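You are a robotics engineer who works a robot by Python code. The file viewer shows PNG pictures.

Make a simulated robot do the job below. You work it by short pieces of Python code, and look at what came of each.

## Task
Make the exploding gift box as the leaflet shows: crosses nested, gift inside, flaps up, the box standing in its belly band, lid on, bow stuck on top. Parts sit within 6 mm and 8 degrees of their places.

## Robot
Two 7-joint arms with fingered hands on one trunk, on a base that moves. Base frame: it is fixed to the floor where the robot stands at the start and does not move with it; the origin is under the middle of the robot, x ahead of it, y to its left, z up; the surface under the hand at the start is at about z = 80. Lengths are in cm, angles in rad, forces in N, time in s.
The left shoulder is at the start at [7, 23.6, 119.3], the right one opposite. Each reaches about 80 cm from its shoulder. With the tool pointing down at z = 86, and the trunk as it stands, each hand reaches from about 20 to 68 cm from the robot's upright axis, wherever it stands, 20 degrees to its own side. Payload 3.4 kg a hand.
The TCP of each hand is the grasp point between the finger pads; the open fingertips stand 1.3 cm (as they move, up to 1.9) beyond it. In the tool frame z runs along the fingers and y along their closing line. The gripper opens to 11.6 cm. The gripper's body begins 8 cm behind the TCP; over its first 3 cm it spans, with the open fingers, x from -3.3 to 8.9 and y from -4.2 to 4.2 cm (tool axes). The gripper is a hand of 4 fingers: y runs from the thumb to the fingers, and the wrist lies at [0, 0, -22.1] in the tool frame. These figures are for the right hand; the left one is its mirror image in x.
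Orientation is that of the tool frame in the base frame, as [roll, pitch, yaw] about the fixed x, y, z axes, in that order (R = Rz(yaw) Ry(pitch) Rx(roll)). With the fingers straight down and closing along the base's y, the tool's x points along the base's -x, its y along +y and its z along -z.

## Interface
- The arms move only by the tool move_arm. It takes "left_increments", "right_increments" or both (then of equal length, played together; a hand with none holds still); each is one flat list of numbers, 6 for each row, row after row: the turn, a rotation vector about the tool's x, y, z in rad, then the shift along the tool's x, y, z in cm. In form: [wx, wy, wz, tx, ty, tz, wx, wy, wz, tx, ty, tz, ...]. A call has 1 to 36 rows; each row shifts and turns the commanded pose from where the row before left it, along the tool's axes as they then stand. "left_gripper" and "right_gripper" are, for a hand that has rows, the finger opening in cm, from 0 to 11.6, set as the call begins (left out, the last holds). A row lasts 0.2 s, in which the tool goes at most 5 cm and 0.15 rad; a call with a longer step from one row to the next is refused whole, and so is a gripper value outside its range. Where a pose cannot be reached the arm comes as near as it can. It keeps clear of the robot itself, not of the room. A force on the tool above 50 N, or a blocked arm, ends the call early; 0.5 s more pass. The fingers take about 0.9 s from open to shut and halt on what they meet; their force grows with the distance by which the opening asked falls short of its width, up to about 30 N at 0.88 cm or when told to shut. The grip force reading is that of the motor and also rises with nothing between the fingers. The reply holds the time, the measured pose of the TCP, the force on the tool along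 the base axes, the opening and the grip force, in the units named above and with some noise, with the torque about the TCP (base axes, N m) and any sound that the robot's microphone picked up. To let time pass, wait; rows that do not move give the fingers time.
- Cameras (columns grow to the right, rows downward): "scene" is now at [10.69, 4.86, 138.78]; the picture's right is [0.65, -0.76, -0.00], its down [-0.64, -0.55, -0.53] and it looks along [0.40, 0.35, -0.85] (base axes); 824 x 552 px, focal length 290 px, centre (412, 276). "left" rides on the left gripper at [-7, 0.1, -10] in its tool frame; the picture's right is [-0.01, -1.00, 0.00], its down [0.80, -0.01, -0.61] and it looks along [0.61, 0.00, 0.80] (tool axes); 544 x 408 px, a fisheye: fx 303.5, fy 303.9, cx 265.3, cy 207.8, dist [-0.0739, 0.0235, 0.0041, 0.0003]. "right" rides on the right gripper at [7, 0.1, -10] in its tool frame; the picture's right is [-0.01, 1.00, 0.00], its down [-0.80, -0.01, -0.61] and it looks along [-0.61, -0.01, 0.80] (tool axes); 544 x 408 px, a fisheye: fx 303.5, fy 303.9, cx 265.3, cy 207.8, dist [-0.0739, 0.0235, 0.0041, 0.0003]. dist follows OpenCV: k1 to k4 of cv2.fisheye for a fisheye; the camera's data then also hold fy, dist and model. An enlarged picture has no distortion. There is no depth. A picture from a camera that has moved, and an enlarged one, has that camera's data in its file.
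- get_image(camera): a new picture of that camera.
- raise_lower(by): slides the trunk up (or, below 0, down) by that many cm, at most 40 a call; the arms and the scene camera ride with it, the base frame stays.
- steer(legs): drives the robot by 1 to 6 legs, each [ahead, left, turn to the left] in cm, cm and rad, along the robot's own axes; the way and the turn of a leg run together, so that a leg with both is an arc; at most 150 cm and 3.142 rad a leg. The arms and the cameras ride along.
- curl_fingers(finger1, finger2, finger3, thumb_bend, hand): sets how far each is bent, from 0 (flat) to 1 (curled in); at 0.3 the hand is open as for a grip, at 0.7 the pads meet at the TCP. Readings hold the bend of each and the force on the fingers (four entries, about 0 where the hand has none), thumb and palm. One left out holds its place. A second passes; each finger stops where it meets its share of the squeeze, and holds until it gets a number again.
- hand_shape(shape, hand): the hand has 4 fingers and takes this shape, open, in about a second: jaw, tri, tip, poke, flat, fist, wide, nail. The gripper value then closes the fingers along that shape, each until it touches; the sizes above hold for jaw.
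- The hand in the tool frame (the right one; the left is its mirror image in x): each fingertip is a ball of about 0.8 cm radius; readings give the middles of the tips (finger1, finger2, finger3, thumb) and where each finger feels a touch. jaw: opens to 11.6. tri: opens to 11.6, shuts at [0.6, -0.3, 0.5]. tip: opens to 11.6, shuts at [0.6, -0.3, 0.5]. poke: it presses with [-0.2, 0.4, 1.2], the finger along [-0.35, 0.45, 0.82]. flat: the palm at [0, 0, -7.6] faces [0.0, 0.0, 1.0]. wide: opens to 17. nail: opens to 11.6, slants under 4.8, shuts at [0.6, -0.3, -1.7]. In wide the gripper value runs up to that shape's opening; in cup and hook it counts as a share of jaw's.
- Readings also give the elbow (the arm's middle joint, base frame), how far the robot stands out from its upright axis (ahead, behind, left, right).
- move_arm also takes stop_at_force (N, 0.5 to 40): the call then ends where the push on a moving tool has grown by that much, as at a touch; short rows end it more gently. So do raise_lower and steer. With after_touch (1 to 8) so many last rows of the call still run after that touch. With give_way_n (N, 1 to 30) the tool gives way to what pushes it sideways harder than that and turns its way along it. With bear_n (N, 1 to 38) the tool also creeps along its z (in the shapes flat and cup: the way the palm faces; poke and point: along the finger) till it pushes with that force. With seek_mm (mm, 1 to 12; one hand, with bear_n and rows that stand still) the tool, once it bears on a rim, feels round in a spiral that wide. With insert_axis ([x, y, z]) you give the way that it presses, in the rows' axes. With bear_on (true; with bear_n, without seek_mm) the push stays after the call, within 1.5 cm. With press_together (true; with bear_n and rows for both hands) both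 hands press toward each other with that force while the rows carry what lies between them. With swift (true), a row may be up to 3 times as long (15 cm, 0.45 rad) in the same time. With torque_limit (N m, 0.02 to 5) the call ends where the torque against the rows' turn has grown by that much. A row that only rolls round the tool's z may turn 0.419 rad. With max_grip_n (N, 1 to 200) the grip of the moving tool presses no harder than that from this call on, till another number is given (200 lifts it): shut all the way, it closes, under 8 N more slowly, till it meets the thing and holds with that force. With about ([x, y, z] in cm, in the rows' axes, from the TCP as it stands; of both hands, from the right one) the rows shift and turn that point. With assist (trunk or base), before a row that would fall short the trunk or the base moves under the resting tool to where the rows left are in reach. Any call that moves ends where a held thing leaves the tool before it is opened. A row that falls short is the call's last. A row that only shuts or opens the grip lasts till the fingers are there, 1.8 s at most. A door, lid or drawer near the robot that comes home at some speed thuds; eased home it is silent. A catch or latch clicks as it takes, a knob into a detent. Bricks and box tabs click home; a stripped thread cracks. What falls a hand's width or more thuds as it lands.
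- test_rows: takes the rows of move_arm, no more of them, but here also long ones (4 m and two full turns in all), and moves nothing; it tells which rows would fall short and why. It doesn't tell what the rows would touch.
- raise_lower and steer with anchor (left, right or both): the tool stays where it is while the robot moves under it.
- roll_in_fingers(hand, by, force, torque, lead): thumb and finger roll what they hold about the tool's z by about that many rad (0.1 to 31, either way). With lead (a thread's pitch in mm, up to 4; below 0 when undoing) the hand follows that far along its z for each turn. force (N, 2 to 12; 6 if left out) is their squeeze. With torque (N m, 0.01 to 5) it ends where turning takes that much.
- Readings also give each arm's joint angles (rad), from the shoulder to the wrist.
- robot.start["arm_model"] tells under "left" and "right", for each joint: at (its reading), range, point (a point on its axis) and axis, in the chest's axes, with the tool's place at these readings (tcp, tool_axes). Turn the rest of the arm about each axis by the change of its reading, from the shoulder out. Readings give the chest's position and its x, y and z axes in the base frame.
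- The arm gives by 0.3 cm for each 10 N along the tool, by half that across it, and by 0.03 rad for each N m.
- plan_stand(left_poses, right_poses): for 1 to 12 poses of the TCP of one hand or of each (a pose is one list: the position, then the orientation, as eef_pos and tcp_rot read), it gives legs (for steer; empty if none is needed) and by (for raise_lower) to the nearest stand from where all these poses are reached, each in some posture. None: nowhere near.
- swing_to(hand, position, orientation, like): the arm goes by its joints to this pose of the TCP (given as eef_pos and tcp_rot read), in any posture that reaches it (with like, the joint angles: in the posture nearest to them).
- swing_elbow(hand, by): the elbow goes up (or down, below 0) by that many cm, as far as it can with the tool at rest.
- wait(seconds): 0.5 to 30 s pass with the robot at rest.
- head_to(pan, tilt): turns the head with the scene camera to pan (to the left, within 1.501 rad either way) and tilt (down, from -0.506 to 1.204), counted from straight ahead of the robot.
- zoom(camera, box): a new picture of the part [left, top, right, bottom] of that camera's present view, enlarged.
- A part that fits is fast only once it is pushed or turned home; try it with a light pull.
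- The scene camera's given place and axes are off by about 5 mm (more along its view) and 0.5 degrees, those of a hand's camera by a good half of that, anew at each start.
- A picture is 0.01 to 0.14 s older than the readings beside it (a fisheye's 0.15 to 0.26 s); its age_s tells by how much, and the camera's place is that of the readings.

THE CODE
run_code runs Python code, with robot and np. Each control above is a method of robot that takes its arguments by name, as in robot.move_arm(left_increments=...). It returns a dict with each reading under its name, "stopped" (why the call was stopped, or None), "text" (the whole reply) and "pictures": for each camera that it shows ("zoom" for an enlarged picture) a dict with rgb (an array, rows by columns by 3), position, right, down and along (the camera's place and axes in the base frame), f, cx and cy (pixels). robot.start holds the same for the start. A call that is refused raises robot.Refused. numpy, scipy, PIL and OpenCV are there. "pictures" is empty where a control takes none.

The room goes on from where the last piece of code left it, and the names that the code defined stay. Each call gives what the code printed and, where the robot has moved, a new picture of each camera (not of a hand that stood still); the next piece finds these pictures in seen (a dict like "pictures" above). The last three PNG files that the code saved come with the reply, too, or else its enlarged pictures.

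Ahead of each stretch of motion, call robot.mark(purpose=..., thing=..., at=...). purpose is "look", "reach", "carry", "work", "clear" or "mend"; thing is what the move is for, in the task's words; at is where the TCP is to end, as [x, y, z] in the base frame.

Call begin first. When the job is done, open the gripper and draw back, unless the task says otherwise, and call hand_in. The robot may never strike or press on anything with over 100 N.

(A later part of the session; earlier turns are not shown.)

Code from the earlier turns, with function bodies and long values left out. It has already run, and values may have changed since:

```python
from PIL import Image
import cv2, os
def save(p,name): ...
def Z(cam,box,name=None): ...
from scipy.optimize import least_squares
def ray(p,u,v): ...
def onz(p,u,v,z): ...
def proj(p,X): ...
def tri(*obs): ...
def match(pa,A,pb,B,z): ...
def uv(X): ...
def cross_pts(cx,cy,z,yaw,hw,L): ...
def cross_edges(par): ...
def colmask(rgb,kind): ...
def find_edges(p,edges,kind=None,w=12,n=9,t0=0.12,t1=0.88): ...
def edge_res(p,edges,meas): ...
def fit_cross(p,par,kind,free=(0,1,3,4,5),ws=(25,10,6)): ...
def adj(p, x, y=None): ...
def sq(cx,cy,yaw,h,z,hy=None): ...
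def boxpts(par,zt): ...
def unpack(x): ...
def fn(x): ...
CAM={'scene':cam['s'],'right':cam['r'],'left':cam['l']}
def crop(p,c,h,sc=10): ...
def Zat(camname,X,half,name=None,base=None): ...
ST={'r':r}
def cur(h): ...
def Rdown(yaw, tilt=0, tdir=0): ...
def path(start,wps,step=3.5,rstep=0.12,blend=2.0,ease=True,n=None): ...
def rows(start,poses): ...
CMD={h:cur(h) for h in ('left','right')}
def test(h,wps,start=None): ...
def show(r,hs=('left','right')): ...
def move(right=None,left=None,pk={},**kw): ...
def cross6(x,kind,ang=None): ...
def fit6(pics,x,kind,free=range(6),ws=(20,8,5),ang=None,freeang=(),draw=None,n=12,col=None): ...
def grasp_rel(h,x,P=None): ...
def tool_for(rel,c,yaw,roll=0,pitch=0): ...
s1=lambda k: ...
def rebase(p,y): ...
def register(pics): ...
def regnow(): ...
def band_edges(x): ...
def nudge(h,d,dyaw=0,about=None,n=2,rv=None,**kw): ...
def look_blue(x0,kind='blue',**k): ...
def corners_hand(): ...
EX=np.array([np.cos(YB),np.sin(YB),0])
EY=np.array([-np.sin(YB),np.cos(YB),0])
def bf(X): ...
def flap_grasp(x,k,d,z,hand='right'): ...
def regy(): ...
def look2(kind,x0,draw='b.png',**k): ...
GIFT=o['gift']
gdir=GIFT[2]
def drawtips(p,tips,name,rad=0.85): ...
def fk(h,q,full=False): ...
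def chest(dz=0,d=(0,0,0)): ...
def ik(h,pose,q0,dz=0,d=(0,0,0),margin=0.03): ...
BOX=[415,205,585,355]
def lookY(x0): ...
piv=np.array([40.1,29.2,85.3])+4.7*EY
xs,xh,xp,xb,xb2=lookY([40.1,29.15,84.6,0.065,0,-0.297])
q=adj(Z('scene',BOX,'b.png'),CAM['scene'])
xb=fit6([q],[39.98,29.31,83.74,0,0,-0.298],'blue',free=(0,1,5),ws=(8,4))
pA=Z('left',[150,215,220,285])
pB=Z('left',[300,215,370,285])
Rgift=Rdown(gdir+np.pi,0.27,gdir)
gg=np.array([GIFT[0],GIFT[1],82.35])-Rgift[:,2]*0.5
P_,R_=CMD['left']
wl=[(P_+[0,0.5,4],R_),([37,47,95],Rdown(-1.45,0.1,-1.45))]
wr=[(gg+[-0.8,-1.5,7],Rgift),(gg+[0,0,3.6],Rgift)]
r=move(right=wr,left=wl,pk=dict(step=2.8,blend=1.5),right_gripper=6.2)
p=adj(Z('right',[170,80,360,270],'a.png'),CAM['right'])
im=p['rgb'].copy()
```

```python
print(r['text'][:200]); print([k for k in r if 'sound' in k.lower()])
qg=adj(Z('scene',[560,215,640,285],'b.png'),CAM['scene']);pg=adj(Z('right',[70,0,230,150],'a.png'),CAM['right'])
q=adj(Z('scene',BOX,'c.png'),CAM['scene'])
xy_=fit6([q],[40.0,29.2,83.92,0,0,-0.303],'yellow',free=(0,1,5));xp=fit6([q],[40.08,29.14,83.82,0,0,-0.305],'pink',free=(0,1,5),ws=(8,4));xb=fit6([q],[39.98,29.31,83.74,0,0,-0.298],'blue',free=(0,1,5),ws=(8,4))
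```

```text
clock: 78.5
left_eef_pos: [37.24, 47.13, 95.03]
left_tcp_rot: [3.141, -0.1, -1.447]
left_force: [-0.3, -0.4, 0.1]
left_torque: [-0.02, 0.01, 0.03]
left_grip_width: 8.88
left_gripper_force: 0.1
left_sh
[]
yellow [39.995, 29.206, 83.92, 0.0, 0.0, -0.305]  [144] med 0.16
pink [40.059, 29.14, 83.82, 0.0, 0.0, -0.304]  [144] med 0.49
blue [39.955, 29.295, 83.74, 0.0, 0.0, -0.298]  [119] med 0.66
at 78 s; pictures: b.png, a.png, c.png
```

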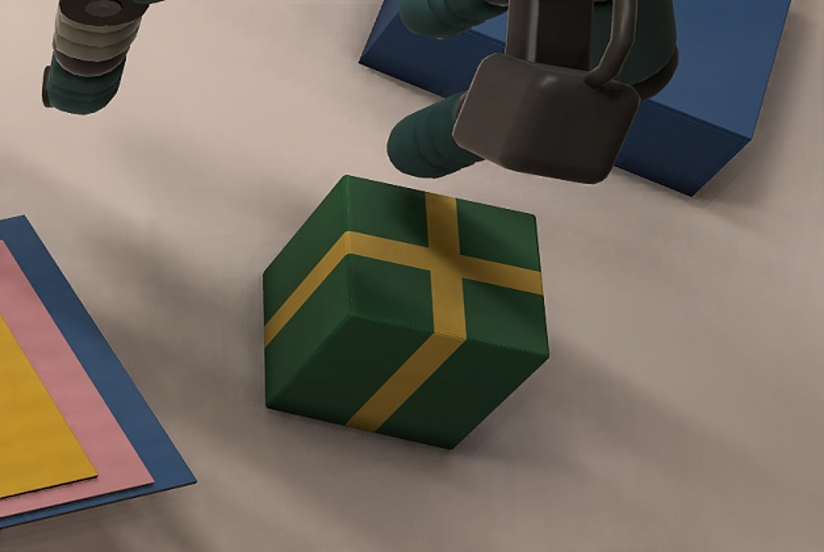

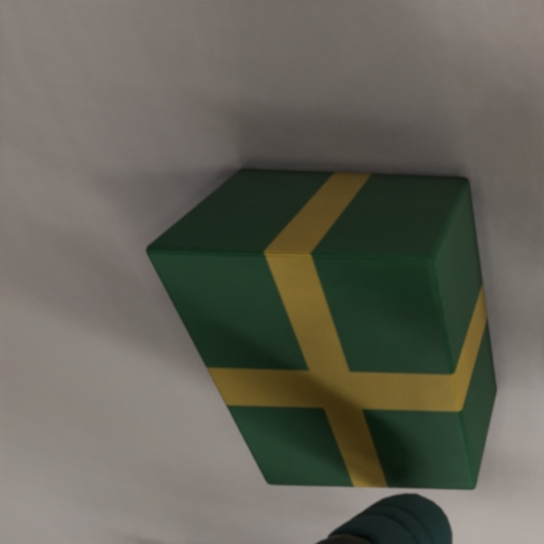

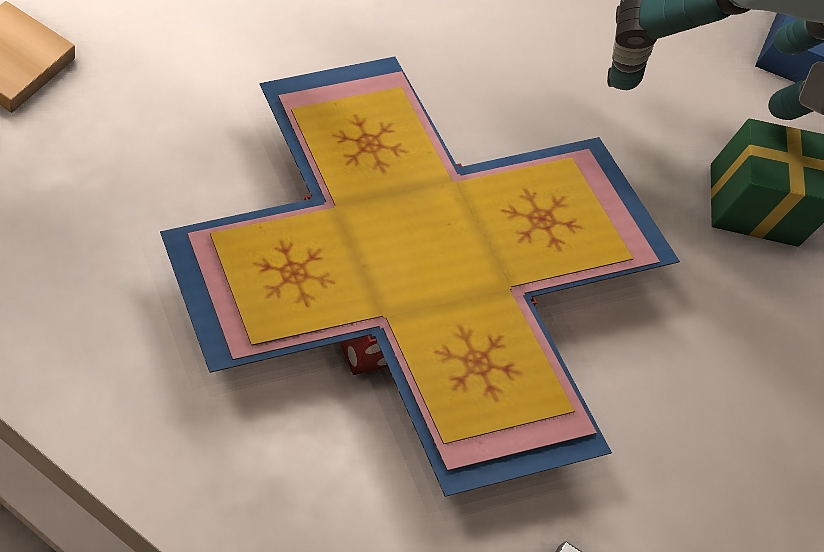

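```python
def fitbox(p,top,bot,x0,free=(0,1,2),zt=80.09):
    x=np.array(list(x0)+[zt],float);free=list(free)
    if top: c_=np.mean([onz(p,*t,zt+x[4]) for t in top],0) if len(top)==4 else x[:2];x[:2]=c_[:2]
    pr=proj(p,boxpts(x,x[5]))
    idx=[int(np.linalg.norm(pr[:4]-q,axis=1).argmin()) for q in top]+[4+int(np.linalg.norm(pr[4:]-q,axis=1).argmin()) for q in bot]
    pts=np.array(top+bot,float)+.5
    def fn(y):
        q=x.copy();q[free]=y;return (proj(p,boxpts(q,q[5])[idx])-pts).ravel()
    s=least_squares(fn,x[free]);x[free]=s.x;print(np.round(x,3),idx,'rms',round(s.fun.std(),2));return x
g1=fitbox(qg,[(345,174),(536,214),(550,357),(351,316)],[(265,407),(452,450),(262,275)],GIFT)
g2=fitbox(pg,[(145,250),(436,256),(474,490),(268,484)],[(240,169),(470,177),(497,390)],GIFT,free=(0,1,2,5))
```

```text
[59.548 23.255  0.737  2.175  3.895 80.09 ] [0, 3, 2, 1, 5, 6, 4] rms 1.17
[59.498 23.346  0.736  2.175  3.895 80.213] [2, 1, 0, 3, 6, 5, 4] rms 1.36
at 78 s; pictures: none, as the robot has not moved
```

```python
gdir=0.737;Rgift=Rdown(gdir+np.pi,0.27,gdir)
gg=np.array([59.52,23.3,82.35])-Rgift[:,2]*0.5
robot.mark(purpose='reach',thing='gift',at=gg.tolist())
P_,R_=CMD['right']
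r=move(right=[((P_+gg)/2*[1,1,0]+[0,0,87.3],Rgift),(gg+[0,0,4.0],Rgift)],pk=dict(step=2.0,blend=1))
p=adj(Z('right',[170,50,360,240]),CAM['right']);G2=[59.52,23.3,gdir,2.175,3.895]
im=p['rgb'].copy()
for q_ in proj(p,boxpts(G2,80.09)): cv2.circle(im,(int(q_[0]),int(q_[1])),3,(255,0,0),1)
Image.fromarray(im).save('a.png')
```

```text
t 79.9 stopped None
right pos [59.5, 23.29, 86.87] rot [-3.137, 0.274, -2.398] F [-0.5, -0.4, 0.8] T [-0.02, 0.0, -0.02] w 6.19 gf 0.1 ff [0.1, 0.0, 0.1, 0.0, 0.0, 0.0]
   tips [[1.92, 3.87, 0.49], [-1.95, 3.92, 0.59], [-1.91, -3.89, 0.54], [1.82, -3.88, 0.51]] q [1.374, 0.199, -1.234, 1.23, 1.141, -1.543, -1.051] elbow [43.25, -8.55, 102.95]
  + right joints allow a turn about the tool's z of : [4.538, -1.92]
at 80 s; pictures: scene, right, a.png
```

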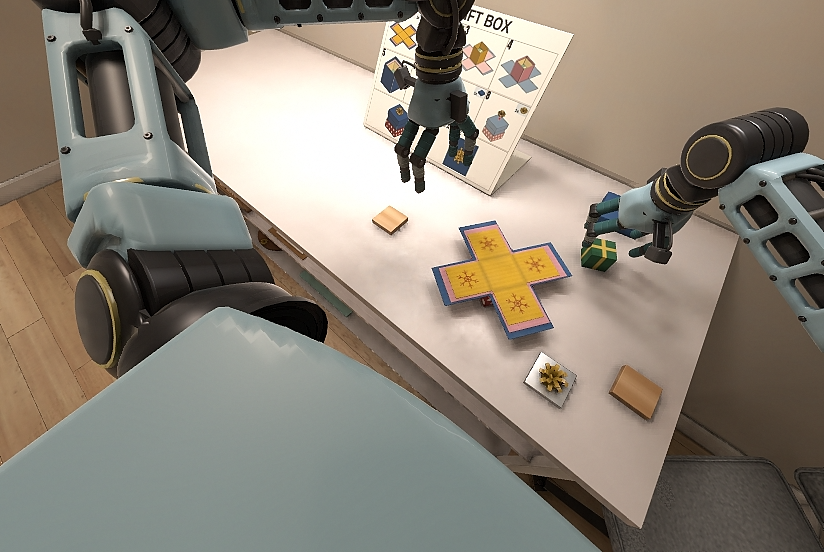

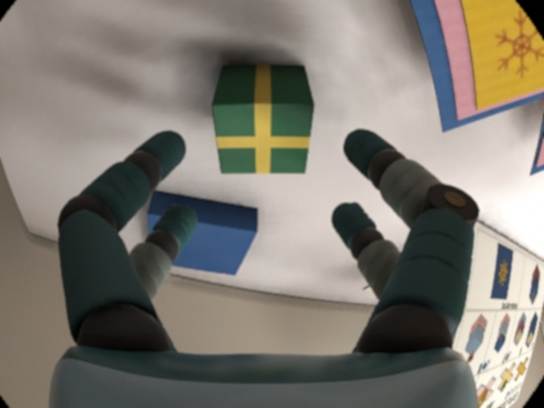

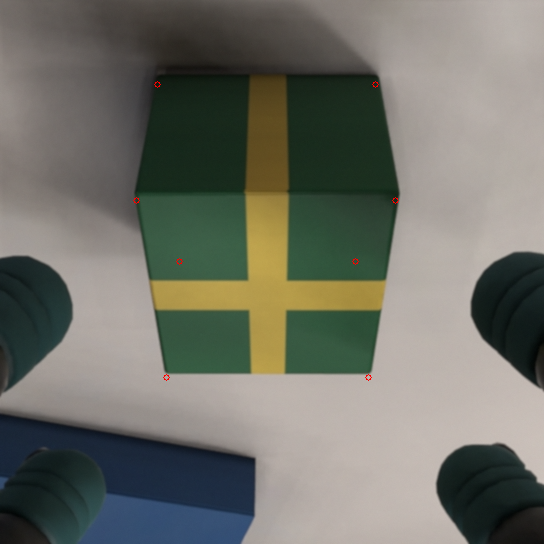

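```python
gg=gg-0.12*np.array([np.cos(gdir),np.sin(gdir),0])
r=move(right=[(gg,Rgift)],pk=dict(step=1.6))
r=robot.move_arm(right_increments=[0]*6,right_gripper=3.0,max_grip_n=8);ST['r']=r;show(r,('right',))
```

```text
t 81.3 stopped None
right pos [59.37, 23.21, 82.83] rot [-3.137, 0.272, -2.398] F [-0.2, -0.1, 0.6] T [0.01, 0.0, -0.03] w 6.19 gf 0.0 ff [0.1, 0.0, 0.0, 0.0, 0.1, 0.0]
   tips [[1.92, 3.87, 0.49], [-1.95, 3.92, 0.59], [-1.91, -3.89, 0.54], [1.82, -3.88, 0.51]] q [1.319, 0.209, -1.285, 1.227, 1.117, -1.463, -1.045] elbow [43.01, -8.92, 101.43]
  + right joints allow a turn about the tool's z of : [4.538, -1.92]
t 82.3 stopped None
right pos [59.38, 23.21, 82.82] rot [-3.137, 0.272, -2.398] F [0.9, -0.4, -0.5] T [-0.01, -0.01, 0.05] w 3.95 gf 8.5 ff [6.7, 6.4, 6.2, 0.0, 6.8, 0.1]
   tips [[1.87, 2.7, 0.52], [-1.87, 2.78, 0.54], [-1.88, -2.77, 0.56], [1.9, -2.73, 0.46]] q [1.318, 0.209, -1.285, 1.227, 1.117, -1.463, -1.045] elbow [43.01, -8.92, 101.43]
  + left_mean force : [0.24, -0.03, -0.01]
  + right_mean force : [0.15, 0.16, 0.13]
  + right_touch : [[1.9, 2.19, 0.54], [-1.82, 2.23, 0.54], [-1.91, -2.2, 0.44], [1.99, -2.15, 0.42]]
  + right joints allow a turn about the tool's z of : [4.538, -1.92]
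at 82 s; pictures: scene, right
```

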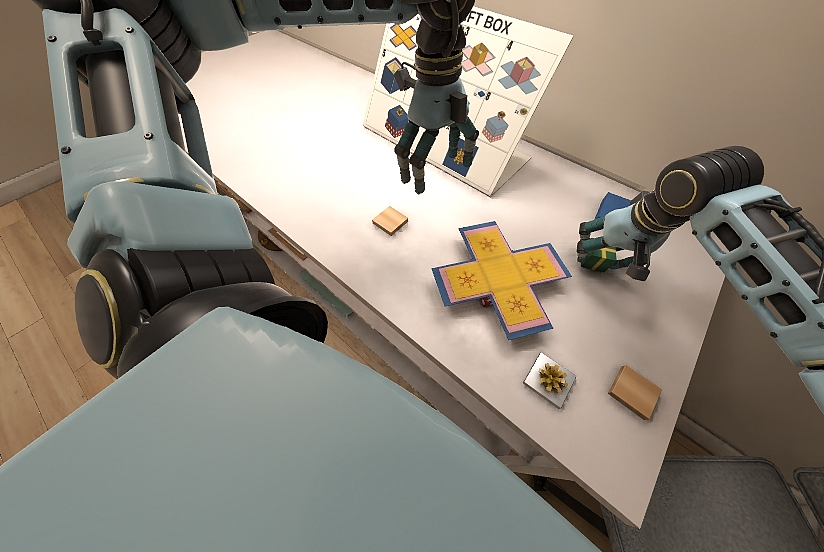

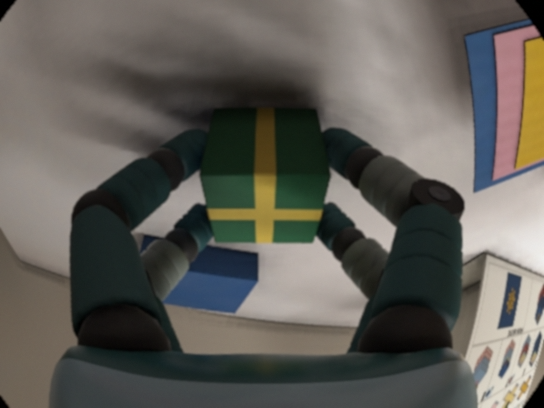

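```python
gc=np.array([59.52,23.3,80.09])-0.12*np.array([np.cos(gdir),np.sin(gdir),0])
relg=grasp_rel('right',np.array([*gc,0,0,gdir]))
YG=-0.302+np.pi/2
tg=tool_for(relg,[40.0,29.25,84.45],YG)
P_,R_=CMD['right']
w=[(P_+[0,0,5.8],R_),(tg[0]+[1,-0.3,1.8],tg[1]),tg]
test('right',w)
robot.mark(purpose='carry',thing='gift',at=(tg[0]-[0,0,.5]).tolist())
r=move(right=w,pk=dict(step=2.8,rstep=0.1,blend=1.2))
q=adj(Z('scene',[450,225,550,320],'b.png'),CAM['scene']);p=adj(Z('right',[120,30,410,300],'a.png'),CAM['right']);pl=adj(Z('left',[190,190,330,330],'c.png'),CAM['left'])
```

```text
every row is in reach
right fingertips at the last pose, as now bent (base frame): [[36.8, 28.3, 86.3], [38.0, 31.8, 87.3], [43.2, 30.2, 87.3], [42.0, 26.7, 86.4]]
t 85.2 stopped None
right pos [39.97, 29.17, 87.11] rot [-3.142, 0.273, -1.872] F [-0.3, 0.1, -0.2] T [-0.01, 0.02, 0.0] w 3.96 gf 8.5 ff [6.7, 6.7, 6.3, 0.0, 7.1, 0.0]
   tips [[1.87, 2.7, 0.52], [-1.87, 2.78, 0.54], [-1.88, -2.77, 0.56], [1.9, -2.73, 0.46]] q [1.328, 0.099, -1.307, 1.674, 1.201, -1.592, -1.038] elbow [42.53, -5.9, 101.48]
  + right_touch : [[1.95, 2.32, 0.51], [-1.82, 2.26, 0.45], [-1.83, -2.24, 0.56], [1.94, -2.16, 0.43]]
  + right joints allow a turn about the tool's z of : [4.363, -1.92]
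at 85 s; pictures: scene, right, b.png, a.png, c.png
```

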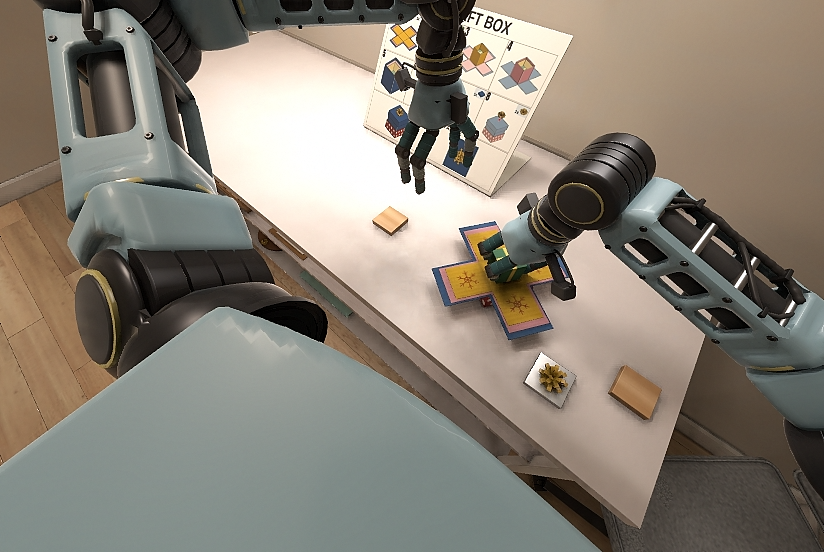

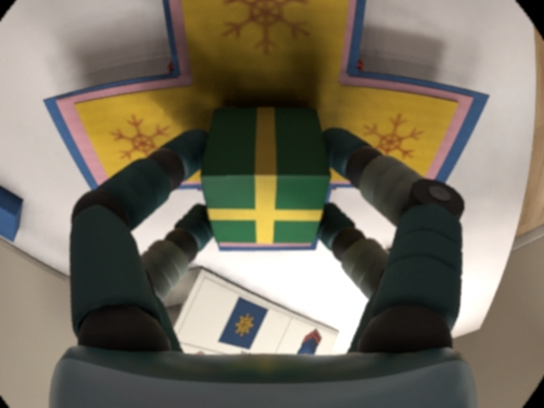

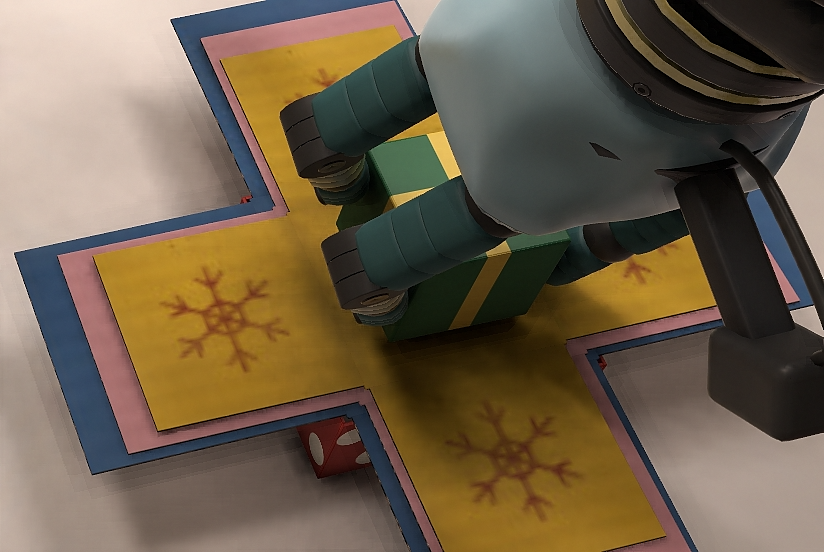

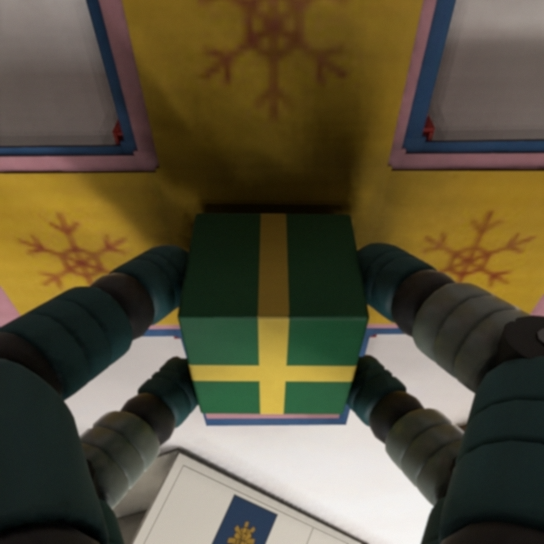

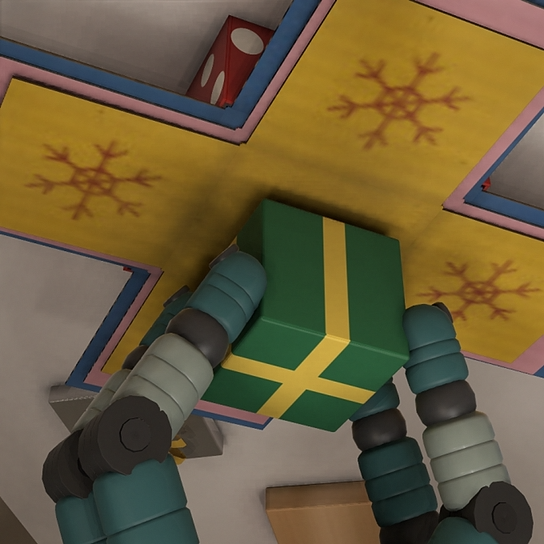

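```python
G3=[40.0,29.25,YG,2.175,3.895]
ga=fitbox(p,[(179,317),(368,317),(346,415),(201,413)],[(195,213),(351,214)],G3,free=(0,1,2,5),zt=84.45)
gb=fitbox(pl,[(409,357),(335,432),(258,316)],[(265,198),(400,239)],G3,free=(0,1,2,5),zt=84.45)
gs=fitbox(q,[(570,237)],[(391,341),(527,312)],G3,free=(0,1,2),zt=84.45)
for pp_,g in ((p,ga),(pl,gb)):
    A=[[(156,170),(391,168)],[(245,144),(442,208),(162,270)]][0 if pp_ is p else 1]
    xy_=fit6([pp_],[40.0,29.21,83.92,0,0,-0.305],'yellow',free=(0,1,2,5),ws=(14,8,5))
    print('gift-yellow',bf([g[0],g[1],g[5]])-bf(xy_[:3]),g[2]-np.pi/2-xy_[5])
```

```text
[39.929 29.14   1.258  2.175  3.895 84.565] [2, 1, 0, 3, 6, 5] rms 1.13
[40.013 29.166  1.257  2.175  3.895 84.747] [3, 2, 0, 4, 7] rms 0.94
[39.995 29.187  1.267  2.175  3.895 84.45 ] [2, 5, 6] rms 0.91
yellow [39.891, 29.198, 83.919, 0.0, 0.0, -0.306]  [18] med 0.16
gift-yellow [ 0.053 -0.044  0.645] -0.006015173608690916
yellow [39.945, 29.141, 83.974, 0.0, 0.0, -0.303]  [72] med 0.22
gift-yellow [0.058 0.044 0.773] -0.01060852385886385
at 85 s; pictures: none, as the robot has not moved
```

```python
P_,R_=CMD['right']
r=move(right=[(P_+[-0.04,0.01,-0.85],R_)],pk=dict(n=6,ease=False),stop_at_force=2.0)
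r=robot.wait(seconds=0.5);ST['r']=r;show(r,('right',))
q=adj(Z('scene',BOX,'b.png'),CAM['scene'])
xy_=fit6([q],[40.0,29.2,83.92,0,0,-0.303],'yellow',free=(0,1,5),freeang=(0,1,2,3));xb=fit6([q],[39.98,29.31,83.74,0,0,-0.298],'blue',free=(0,1,5),ws=(8,4),freeang=(0,1,2,3))
```

```text
t 87.1 stopped stopped in row 6 (right hand): the force on the tool changed by as much as was asked; the commanded pose now lies on the row's line, as far along as the tool got
right pos [39.96, 29.22, 86.69] rot [-3.142, 0.271, -1.872] F [0.3, -1.2, -1.1] T [-0.02, 0.02, -0.02] w 4.01 gf 8.3 ff [7.0, 6.7, 6.7, 0.0, 7.1, 0.0]
   tips [[1.87, 2.7, 0.52], [-1.87, 2.78, 0.54], [-1.88, -2.77, 0.56], [1.9, -2.73, 0.46]] q [1.319, 0.099, -1.316, 1.67, 1.192, -1.583, -1.038] elbow [42.38, -6.21, 101.47]
  + right_touch : [[1.81, 2.21, 0.51], [-1.87, 2.23, 0.58], [-1.88, -2.18, 0.52], [1.95, -2.13, 0.49]]
  + right joints allow a turn about the tool's z of : [4.363, -1.92]
  + stopped in row 6 (right hand) : the force on the tool changed by as much as was asked; the commanded pose now lies on the row's line, as far along as the tool got
t 87.6 stopped None
right pos [39.96, 29.22, 86.7] rot [-3.142, 0.273, -1.872] F [-0.8, 0.2, -1.0] T [-0.01, 0.01, 0.0] w 4.01 gf 8.0 ff [7.0, 6.8, 6.6, 0.0, 7.1, 0.0]
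   tips [[1.87, 2.7, 0.52], [-1.87, 2.78, 0.54], [-1.88, -2.77, 0.56], [1.9, -2.73, 0.46]] q [1.319, 0.099, -1.316, 1.672, 1.192, -1.583, -1.038] elbow [42.38, -6.21, 101.47]
  + left_mean force : [-0.03, 0.36, 0.09]
  + right_mean force : [0.28, -0.08, -0.52]
  + right_touch : [[1.8, 2.15, 0.49], [-1.79, 2.13, 0.54], [-1.94, -2.22, 0.57], [1.91, -2.19, 0.4]]
yellow [39.99, 29.256, 83.92, 0.0, 0.0, -0.304] [0.004, -0.001, 0.011, 0.004] [90] med 0.17
blue [39.958, 29.31, 83.74, 0.0, 0.0, -0.297] [0.002, 0.003, 0.009, 0.004] [96] med 0.22
at 88 s; pictures: scene, right, b.png
```

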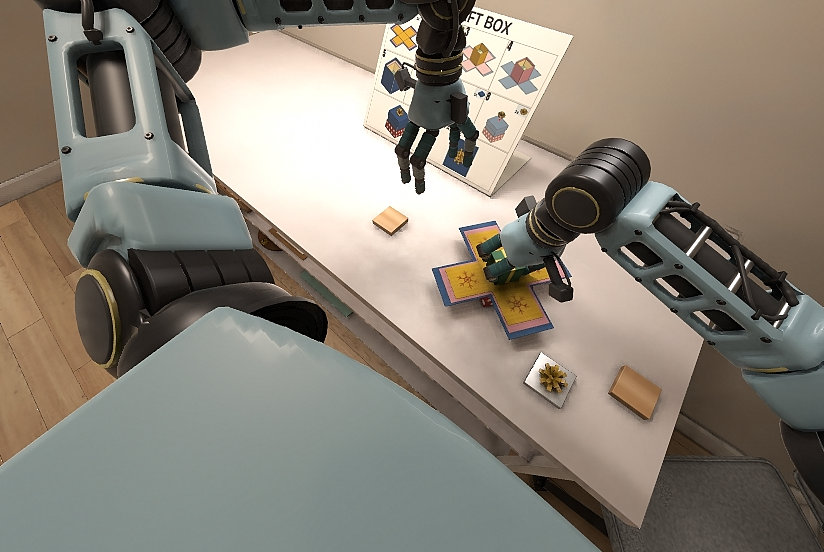

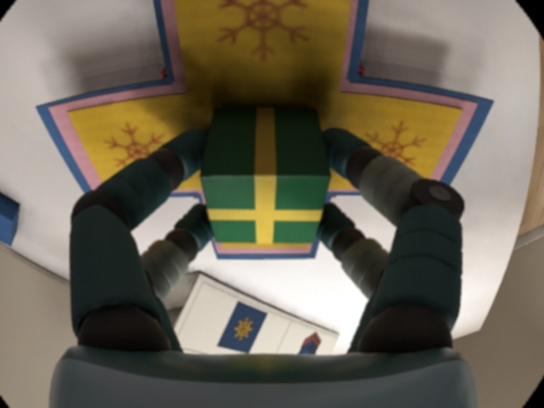

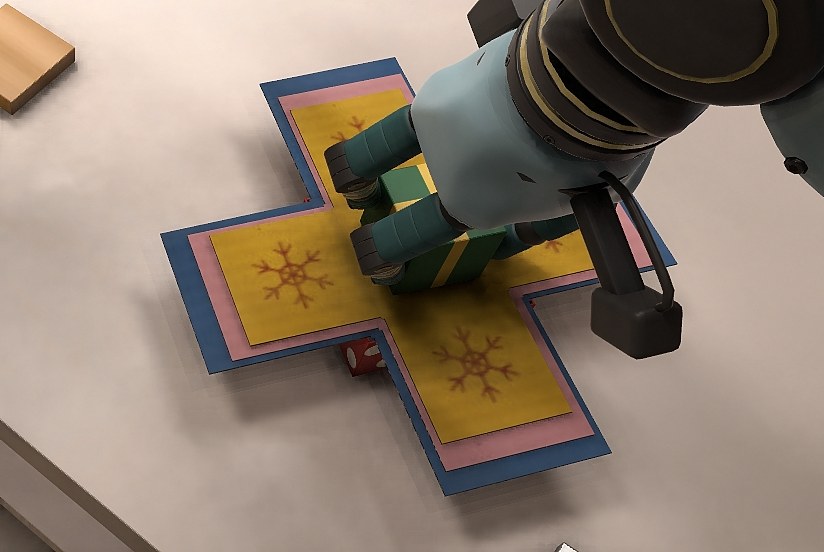

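```python
robot.mark(purpose='work',thing='gift',at=[39.96,29.22,86.4])
r=robot.move_arm(right_increments=[0]*30,bear_n=4);ST['r']=r;show(r,('right',));CMD['right']=cur('right')
def lookflaps(a0=0,name='b.png'):
    q=adj(Z('scene',[415,185,585,355],name),CAM['scene'])
    a=np.ones(4)*a0
    fit6([q],[39.96,29.31,83.74,0,0,-0.298],'blue',free=(),ws=(25,10,5),ang=a,freeang=(0,1,2,3))
    return q
q=lookflaps();pl=Z('left',[150,140,380,330],'c.png')
```

```text
t 88.7 stopped None
right pos [39.94, 29.21, 86.65] rot [-3.142, 0.273, -1.872] F [-0.5, -0.4, 4.1] T [0.01, -0.01, -0.01] w 4.01 gf 8.1 ff [7.2, 6.8, 6.7, 0.0, 7.4, 0.0]
   tips [[1.87, 2.7, 0.52], [-1.87, 2.78, 0.54], [-1.88, -2.77, 0.56], [1.9, -2.73, 0.46]] q [1.318, 0.099, -1.316, 1.67, 1.19, -1.581, -1.04] elbow [42.38, -6.21, 101.47]
  + left_mean force : [0.3, -0.17, -0.13]
  + right_mean force : [0.06, 0.09, 2.96]
  + right_touch : [[1.87, 2.18, 0.49], [-1.81, 2.12, 0.43], [-1.83, -2.17, 0.57], [1.87, -2.23, 0.39]]
  + right joints allow a turn about the tool's z of : [4.363, -1.92]
blue [39.96, 29.31, 83.74, 0.0, 0.0, -0.298] [0.002, 0.003, 0.005, 0.005] [75] med 0.19
at 89 s; pictures: scene, b.png, c.png
```

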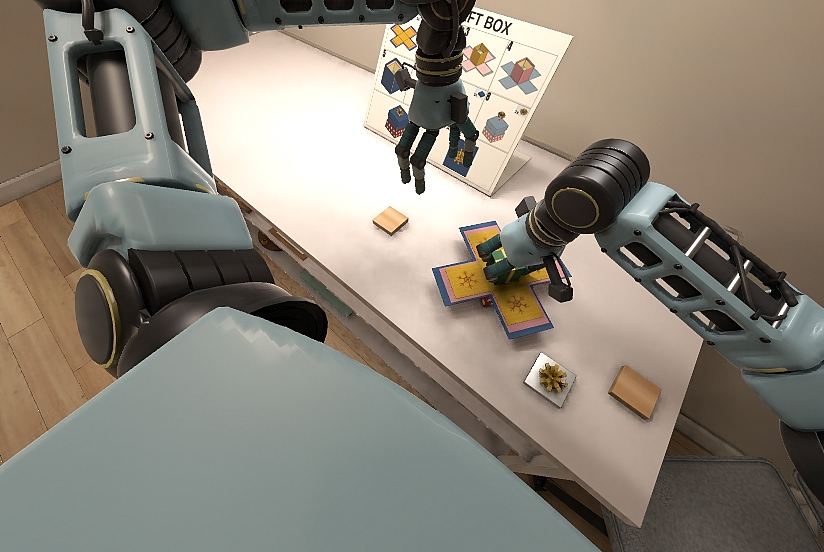

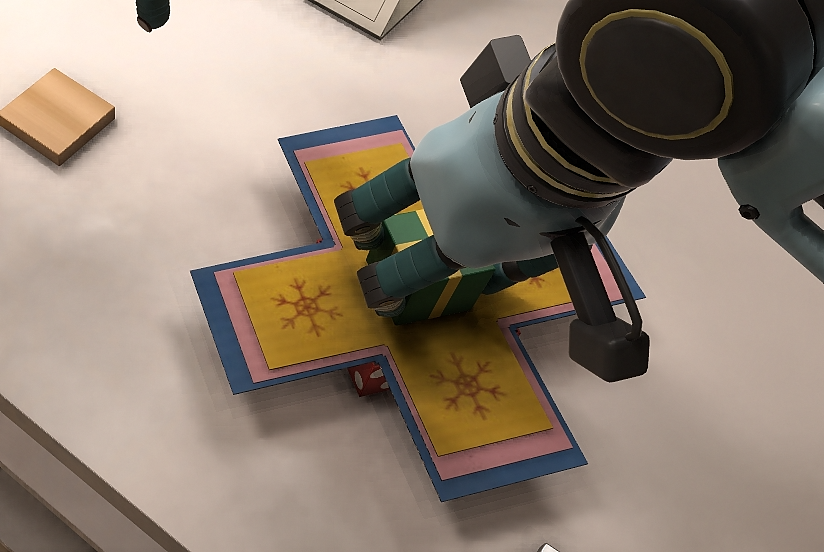

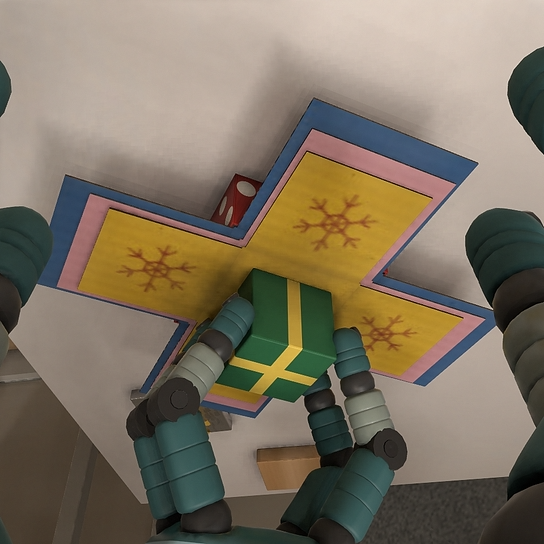

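```python
robot.mark(purpose='work',thing='flaps up',at=[39.96,29.22,86.3])
r=robot.move_arm(right_increments=[0]*30,bear_n=10);ST['r']=r;show(r,('right',));CMD['right']=cur('right')
q=lookflaps();pl=Z('left',[150,140,380,330],'c.png')
```

```text
t 89.9 stopped None
right pos [39.85, 29.23, 86.59] rot [-3.139, 0.275, -1.873] F [-0.8, -1.4, 9.4] T [0.01, 0.04, -0.02] w 3.98 gf 7.8 ff [7.3, 6.7, 7.4, 0.1, 6.7, 0.1]
   tips [[1.93, 2.79, 0.36], [-1.87, 2.78, 0.54], [-1.88, -2.77, 0.56], [1.9, -2.73, 0.46]] q [1.318, 0.098, -1.316, 1.667, 1.189, -1.58, -1.042] elbow [41.93, -6.17, 101.16]
  + left_mean force : [0.0, -0.26, 0.35]
  + right_mean force : [0.34, -0.85, 7.44]
  + right_touch : [[1.89, 2.18, 0.39], [-1.8, 2.19, 0.49], [-1.89, -2.23, 0.51], [1.89, -2.16, 0.39]]
  + right joints allow a turn about the tool's z of : [4.363, -1.92]
blue [39.96, 29.31, 83.74, 0.0, 0.0, -0.298] [0.17, 0.01, 0.013, 0.009] [70] med 0.17
at 90 s; pictures: scene, b.png, c.png
```

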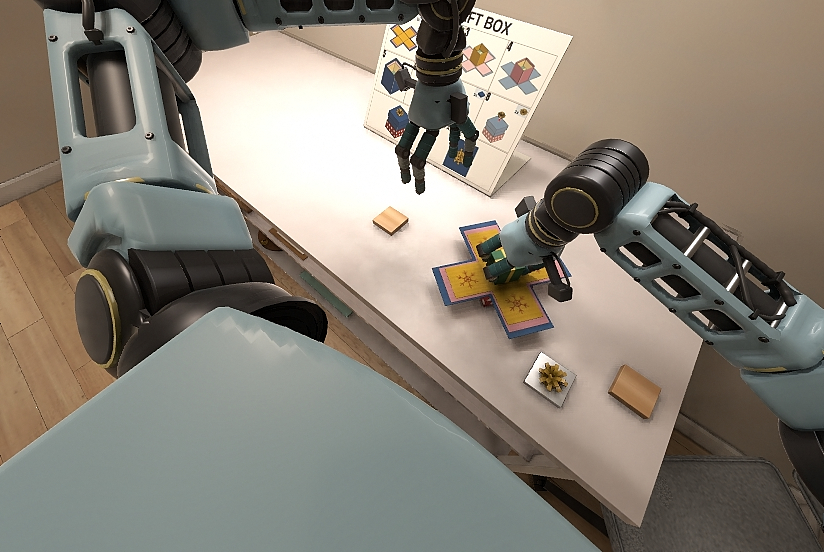

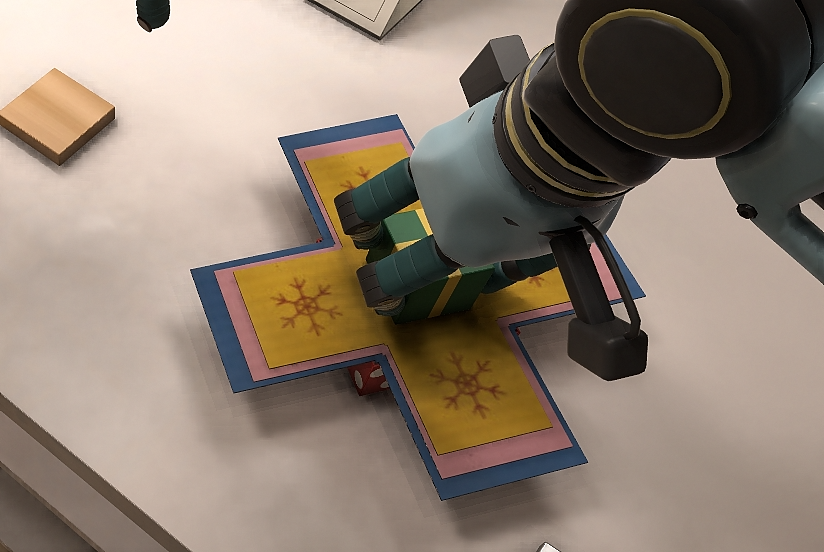

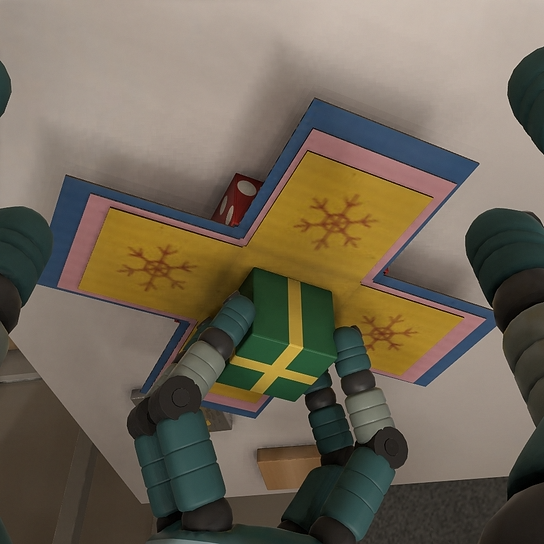

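```python
robot.mark(purpose='reach',thing='flaps',at=[43.5,40,82])
r=robot.hand_shape(shape='poke',hand='left');ST['r']=r;show(r);print(r['left_bend'])
q=lookflaps()
hl=adj(Z('scene',[370,50,510,210],'a.png'),CAM['scene']);hl2=adj(Z('left',[20,60,520,408],'c.png'),CAM['left'])
```

```text
t 91.5 stopped None
left pos [37.21, 47.09, 95.07] rot [-3.141, -0.1, -1.449] F [-0.1, 0.8, -0.5] T [0.03, -0.01, 0.0] w 0.01 gf 0.0 ff [0.1, 0.1, 0.1, 0.0, 0.0, 0.0]
   tips [[-1.89, 1.11, -1.91], [1.92, 1.06, -1.7], [1.86, -1.17, -1.7], [-0.2, 0.29, 0.57]] q [-0.766, 2.084, 0.892, 1.824, -1.121, 1.491, 0.438] elbow [7.07, 55.94, 117.41]
right pos [39.86, 29.24, 86.59] rot [-3.139, 0.275, -1.873] F [-0.2, -1.7, 8.7] T [-0.02, 0.01, -0.03] w 3.98 gf 7.7 ff [7.3, 6.8, 7.4, 0.0, 6.7, 0.0]
   tips [[1.93, 2.79, 0.36], [-1.87, 2.78, 0.54], [-1.88, -2.77, 0.56], [1.9, -2.73, 0.46]] q [1.318, 0.098, -1.316, 1.665, 1.189, -1.58, -1.042] elbow [41.93, -6.17, 101.16]
  + right_touch : [[1.89, 2.27, 0.42], [-1.75, 2.24, 0.49], [-1.91, -2.2, 0.58], [1.9, -2.17, 0.32]]
[0.73, 0.73, 0.73, 0.23]
blue [39.96, 29.31, 83.74, 0.0, 0.0, -0.298] [0.174, 0.011, 0.016, 0.01] [71] med 0.18
at 92 s; pictures: scene, left, b.png, a.png, c.png
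```

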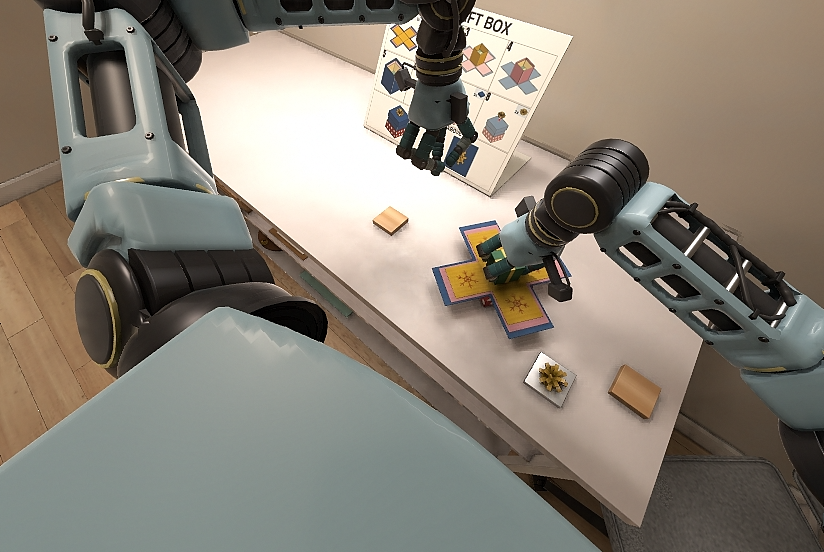

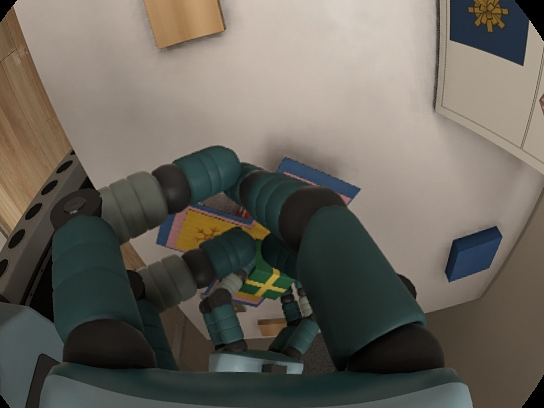

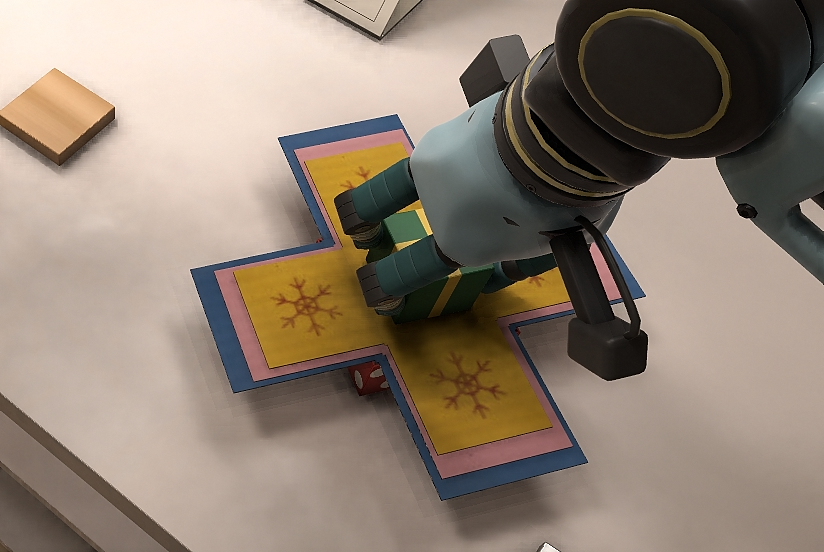

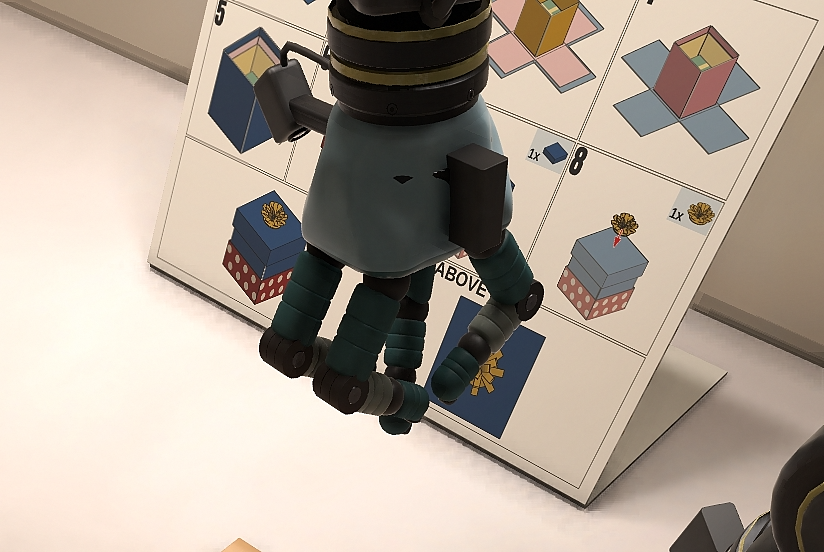

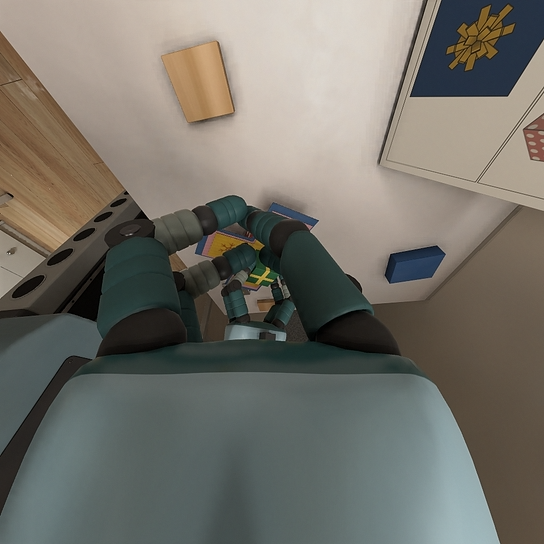

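```python
r=robot.curl_fingers(hand='left',finger1=1,finger2=1,finger3=1,thumb_bend=0.0);ST['r']=r;show(r,('left',));print(r['left_bend'],r['left_shape'])
hl=adj(Z('scene',[370,60,510,210],'a.png'),CAM['scene']);hl2=adj(Z('right',[150,180,400,370],'c.png'),CAM['right'])
```

```text
t 93.0 stopped None
left pos [37.22, 47.1, 95.06] rot [-3.141, -0.1, -1.449] F [-0.1, -0.7, 0.5] T [-0.02, 0.01, -0.01] w 2.81 gf 0.1 ff [0.1, 0.0, 0.1, 0.0, 0.0, 0.1]
   tips [[-1.97, 0.68, -2.17], [1.83, 0.72, -2.01], [1.86, -0.73, -2.02], [-0.68, -1.73, 1.14]] q [-0.766, 2.084, 0.892, 1.824, -1.121, 1.491, 0.438] elbow [7.07, 55.94, 117.41]
  + left_mean force : [0.05, -0.1, -0.09]
  + right_mean force : [-0.94, -2.19, 8.7]
  + right_touch : [[1.88, 2.16, 0.36], [-1.77, 2.18, 0.52], [-1.9, -2.15, 0.41], [1.92, -2.11, 0.32]]
[0.76, 0.76, 0.76, 0.13] fingers
at 93 s; pictures: scene, left, a.png, c.png
```

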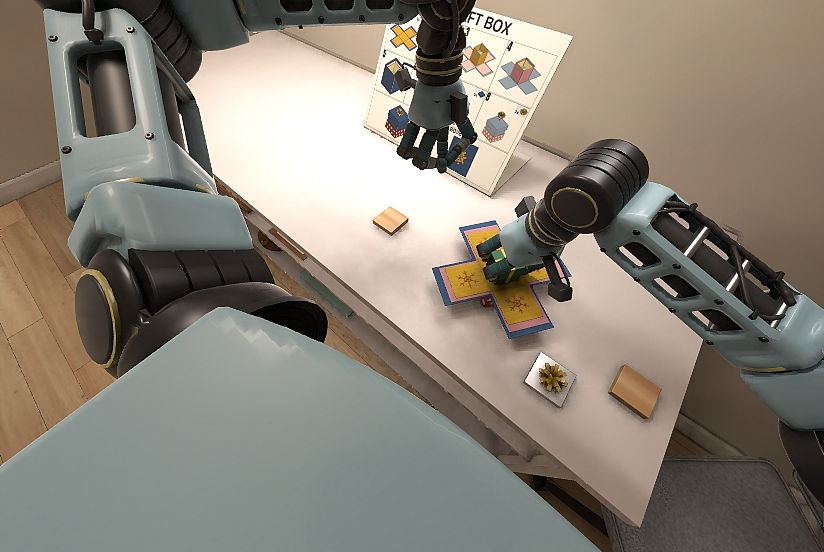

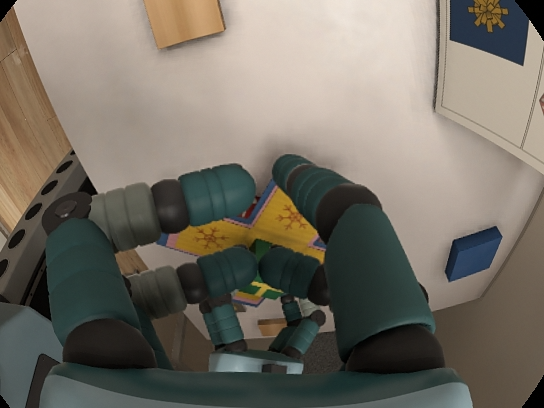

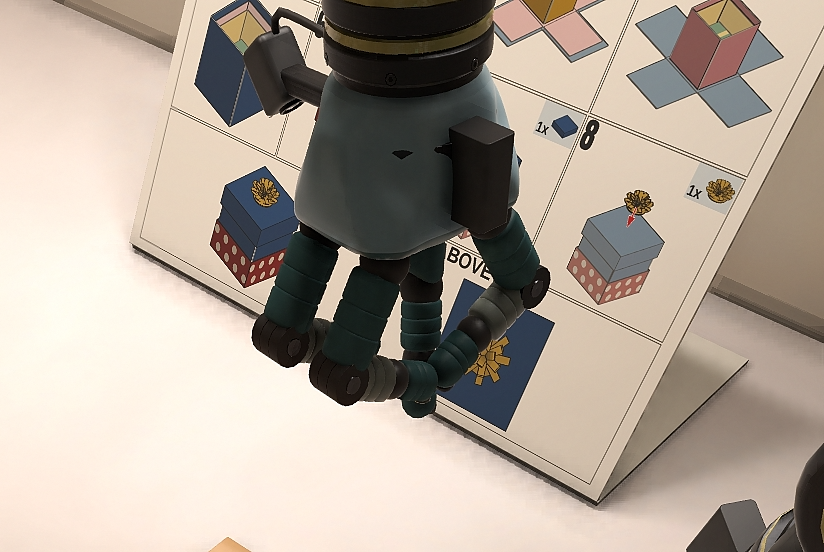

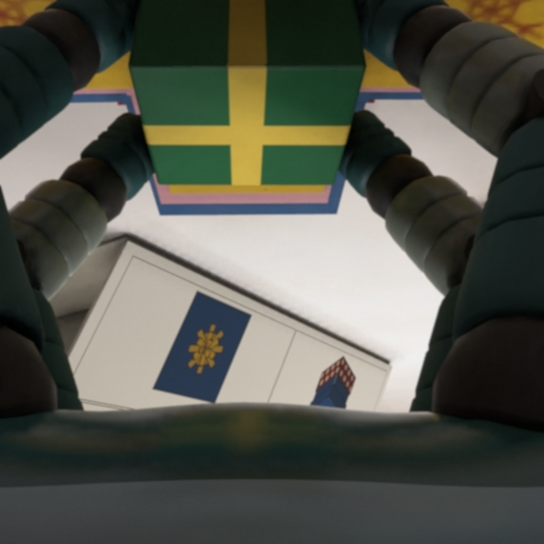

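```python
C0=np.array([39.98,29.31,0])
def BF(x,y,z): return C0+x*EX+y*EY+[0,0,z]
def tip_pose(h,T,R,i=3):
    return np.array(T)-R@np.array(ST['r'][h+'_fingertips'][i]),R
CMD['left']=cur('left')
RL=Rdown(-1.57,0.8,-1.57)
def arcpt(th,s=6.8,n=0.87): return 4+s*np.cos(th)+n*np.sin(th),83.63+s*np.sin(th)-n*np.cos(th)
w0=[tip_pose('left',BF(-0.3,15.0,85.5),RL),tip_pose('left',BF(0,13.3,82.0),RL)]
w1=[tip_pose('left',BF(0,10.8,81.75),RL)]+[tip_pose('left',BF(0,*arcpt(t)),RL) for t in np.linspace(0,1.35,7)]
test('left',w0+w1)
P_,R_=cur('right');CMD['right']=(P_,R_)
robot.mark(purpose='reach',thing='flaps',at=w0[-1][0].tolist())
r=move(left=w0,right=[(P_-R_[:,2]*0.17,R_)],pk=dict(step=2.5,rstep=0.11,blend=1.5))
q=lookflaps();pl=adj(Z('left',[130,40,420,300],'c.png'),CAM['left'])
```

```text
every row is in reach
left fingertips at the last pose, as now bent (base frame): [[39.4, 38.6, 91.5], [39.4, 35.8, 94.1], [40.8, 35.8, 94.1], [41.8, 35.3, 90.0]]
t 95.6 stopped None
right pos [39.84, 29.24, 86.56] rot [-3.139, 0.275, -1.873] F [-0.1, -0.5, 6.4] T [0.0, 0.02, -0.01] w 4.04 gf 7.7 ff [7.5, 6.8, 7.7, 0.0, 7.0, 0.1]
   tips [[1.93, 2.79, 0.36], [-1.87, 2.78, 0.54], [-1.86, -2.88, 0.39], [1.9, -2.73, 0.46]] q [1.319, 0.098, -1.314, 1.67, 1.19, -1.583, -1.038] elbow [42.39, -5.94, 101.2]
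left pos [41.94, 42.47, 83.31] rot [-3.141, -0.8, -1.568] F [-0.3, -0.5, -0.2] T [0.0, -0.01, 0.0] w 4.33 gf 0.1 ff [0.0, 0.0, 0.1, 0.0, 0.0, 0.0]
   tips [[-1.9, 0.07, -2.4], [2.02, 0.57, -1.98], [1.86, -0.73, -2.02], [-1.76, -4.34, 1.43]] q [-1.154, 2.325, 0.609, 1.36, -0.236, 1.227, -0.424] elbow [15.16, 54.52, 113.24]
  + right_touch : [[1.93, 2.21, 0.41], [-1.76, 2.23, 0.5], [-1.89, -2.23, 0.45], [1.9, -2.23, 0.31]]
  + left joints allow a turn about the tool's z of : [2.443, -3.665]
  + right joints allow a turn about the tool's z of : [4.363, -1.92]
blue [39.96, 29.31, 83.74, 0.0, 0.0, -0.298] [0.239, 0.014, 0.012, 0.013] [73] med 0.2
at 96 s; pictures: scene, left, b.png, c.png
```

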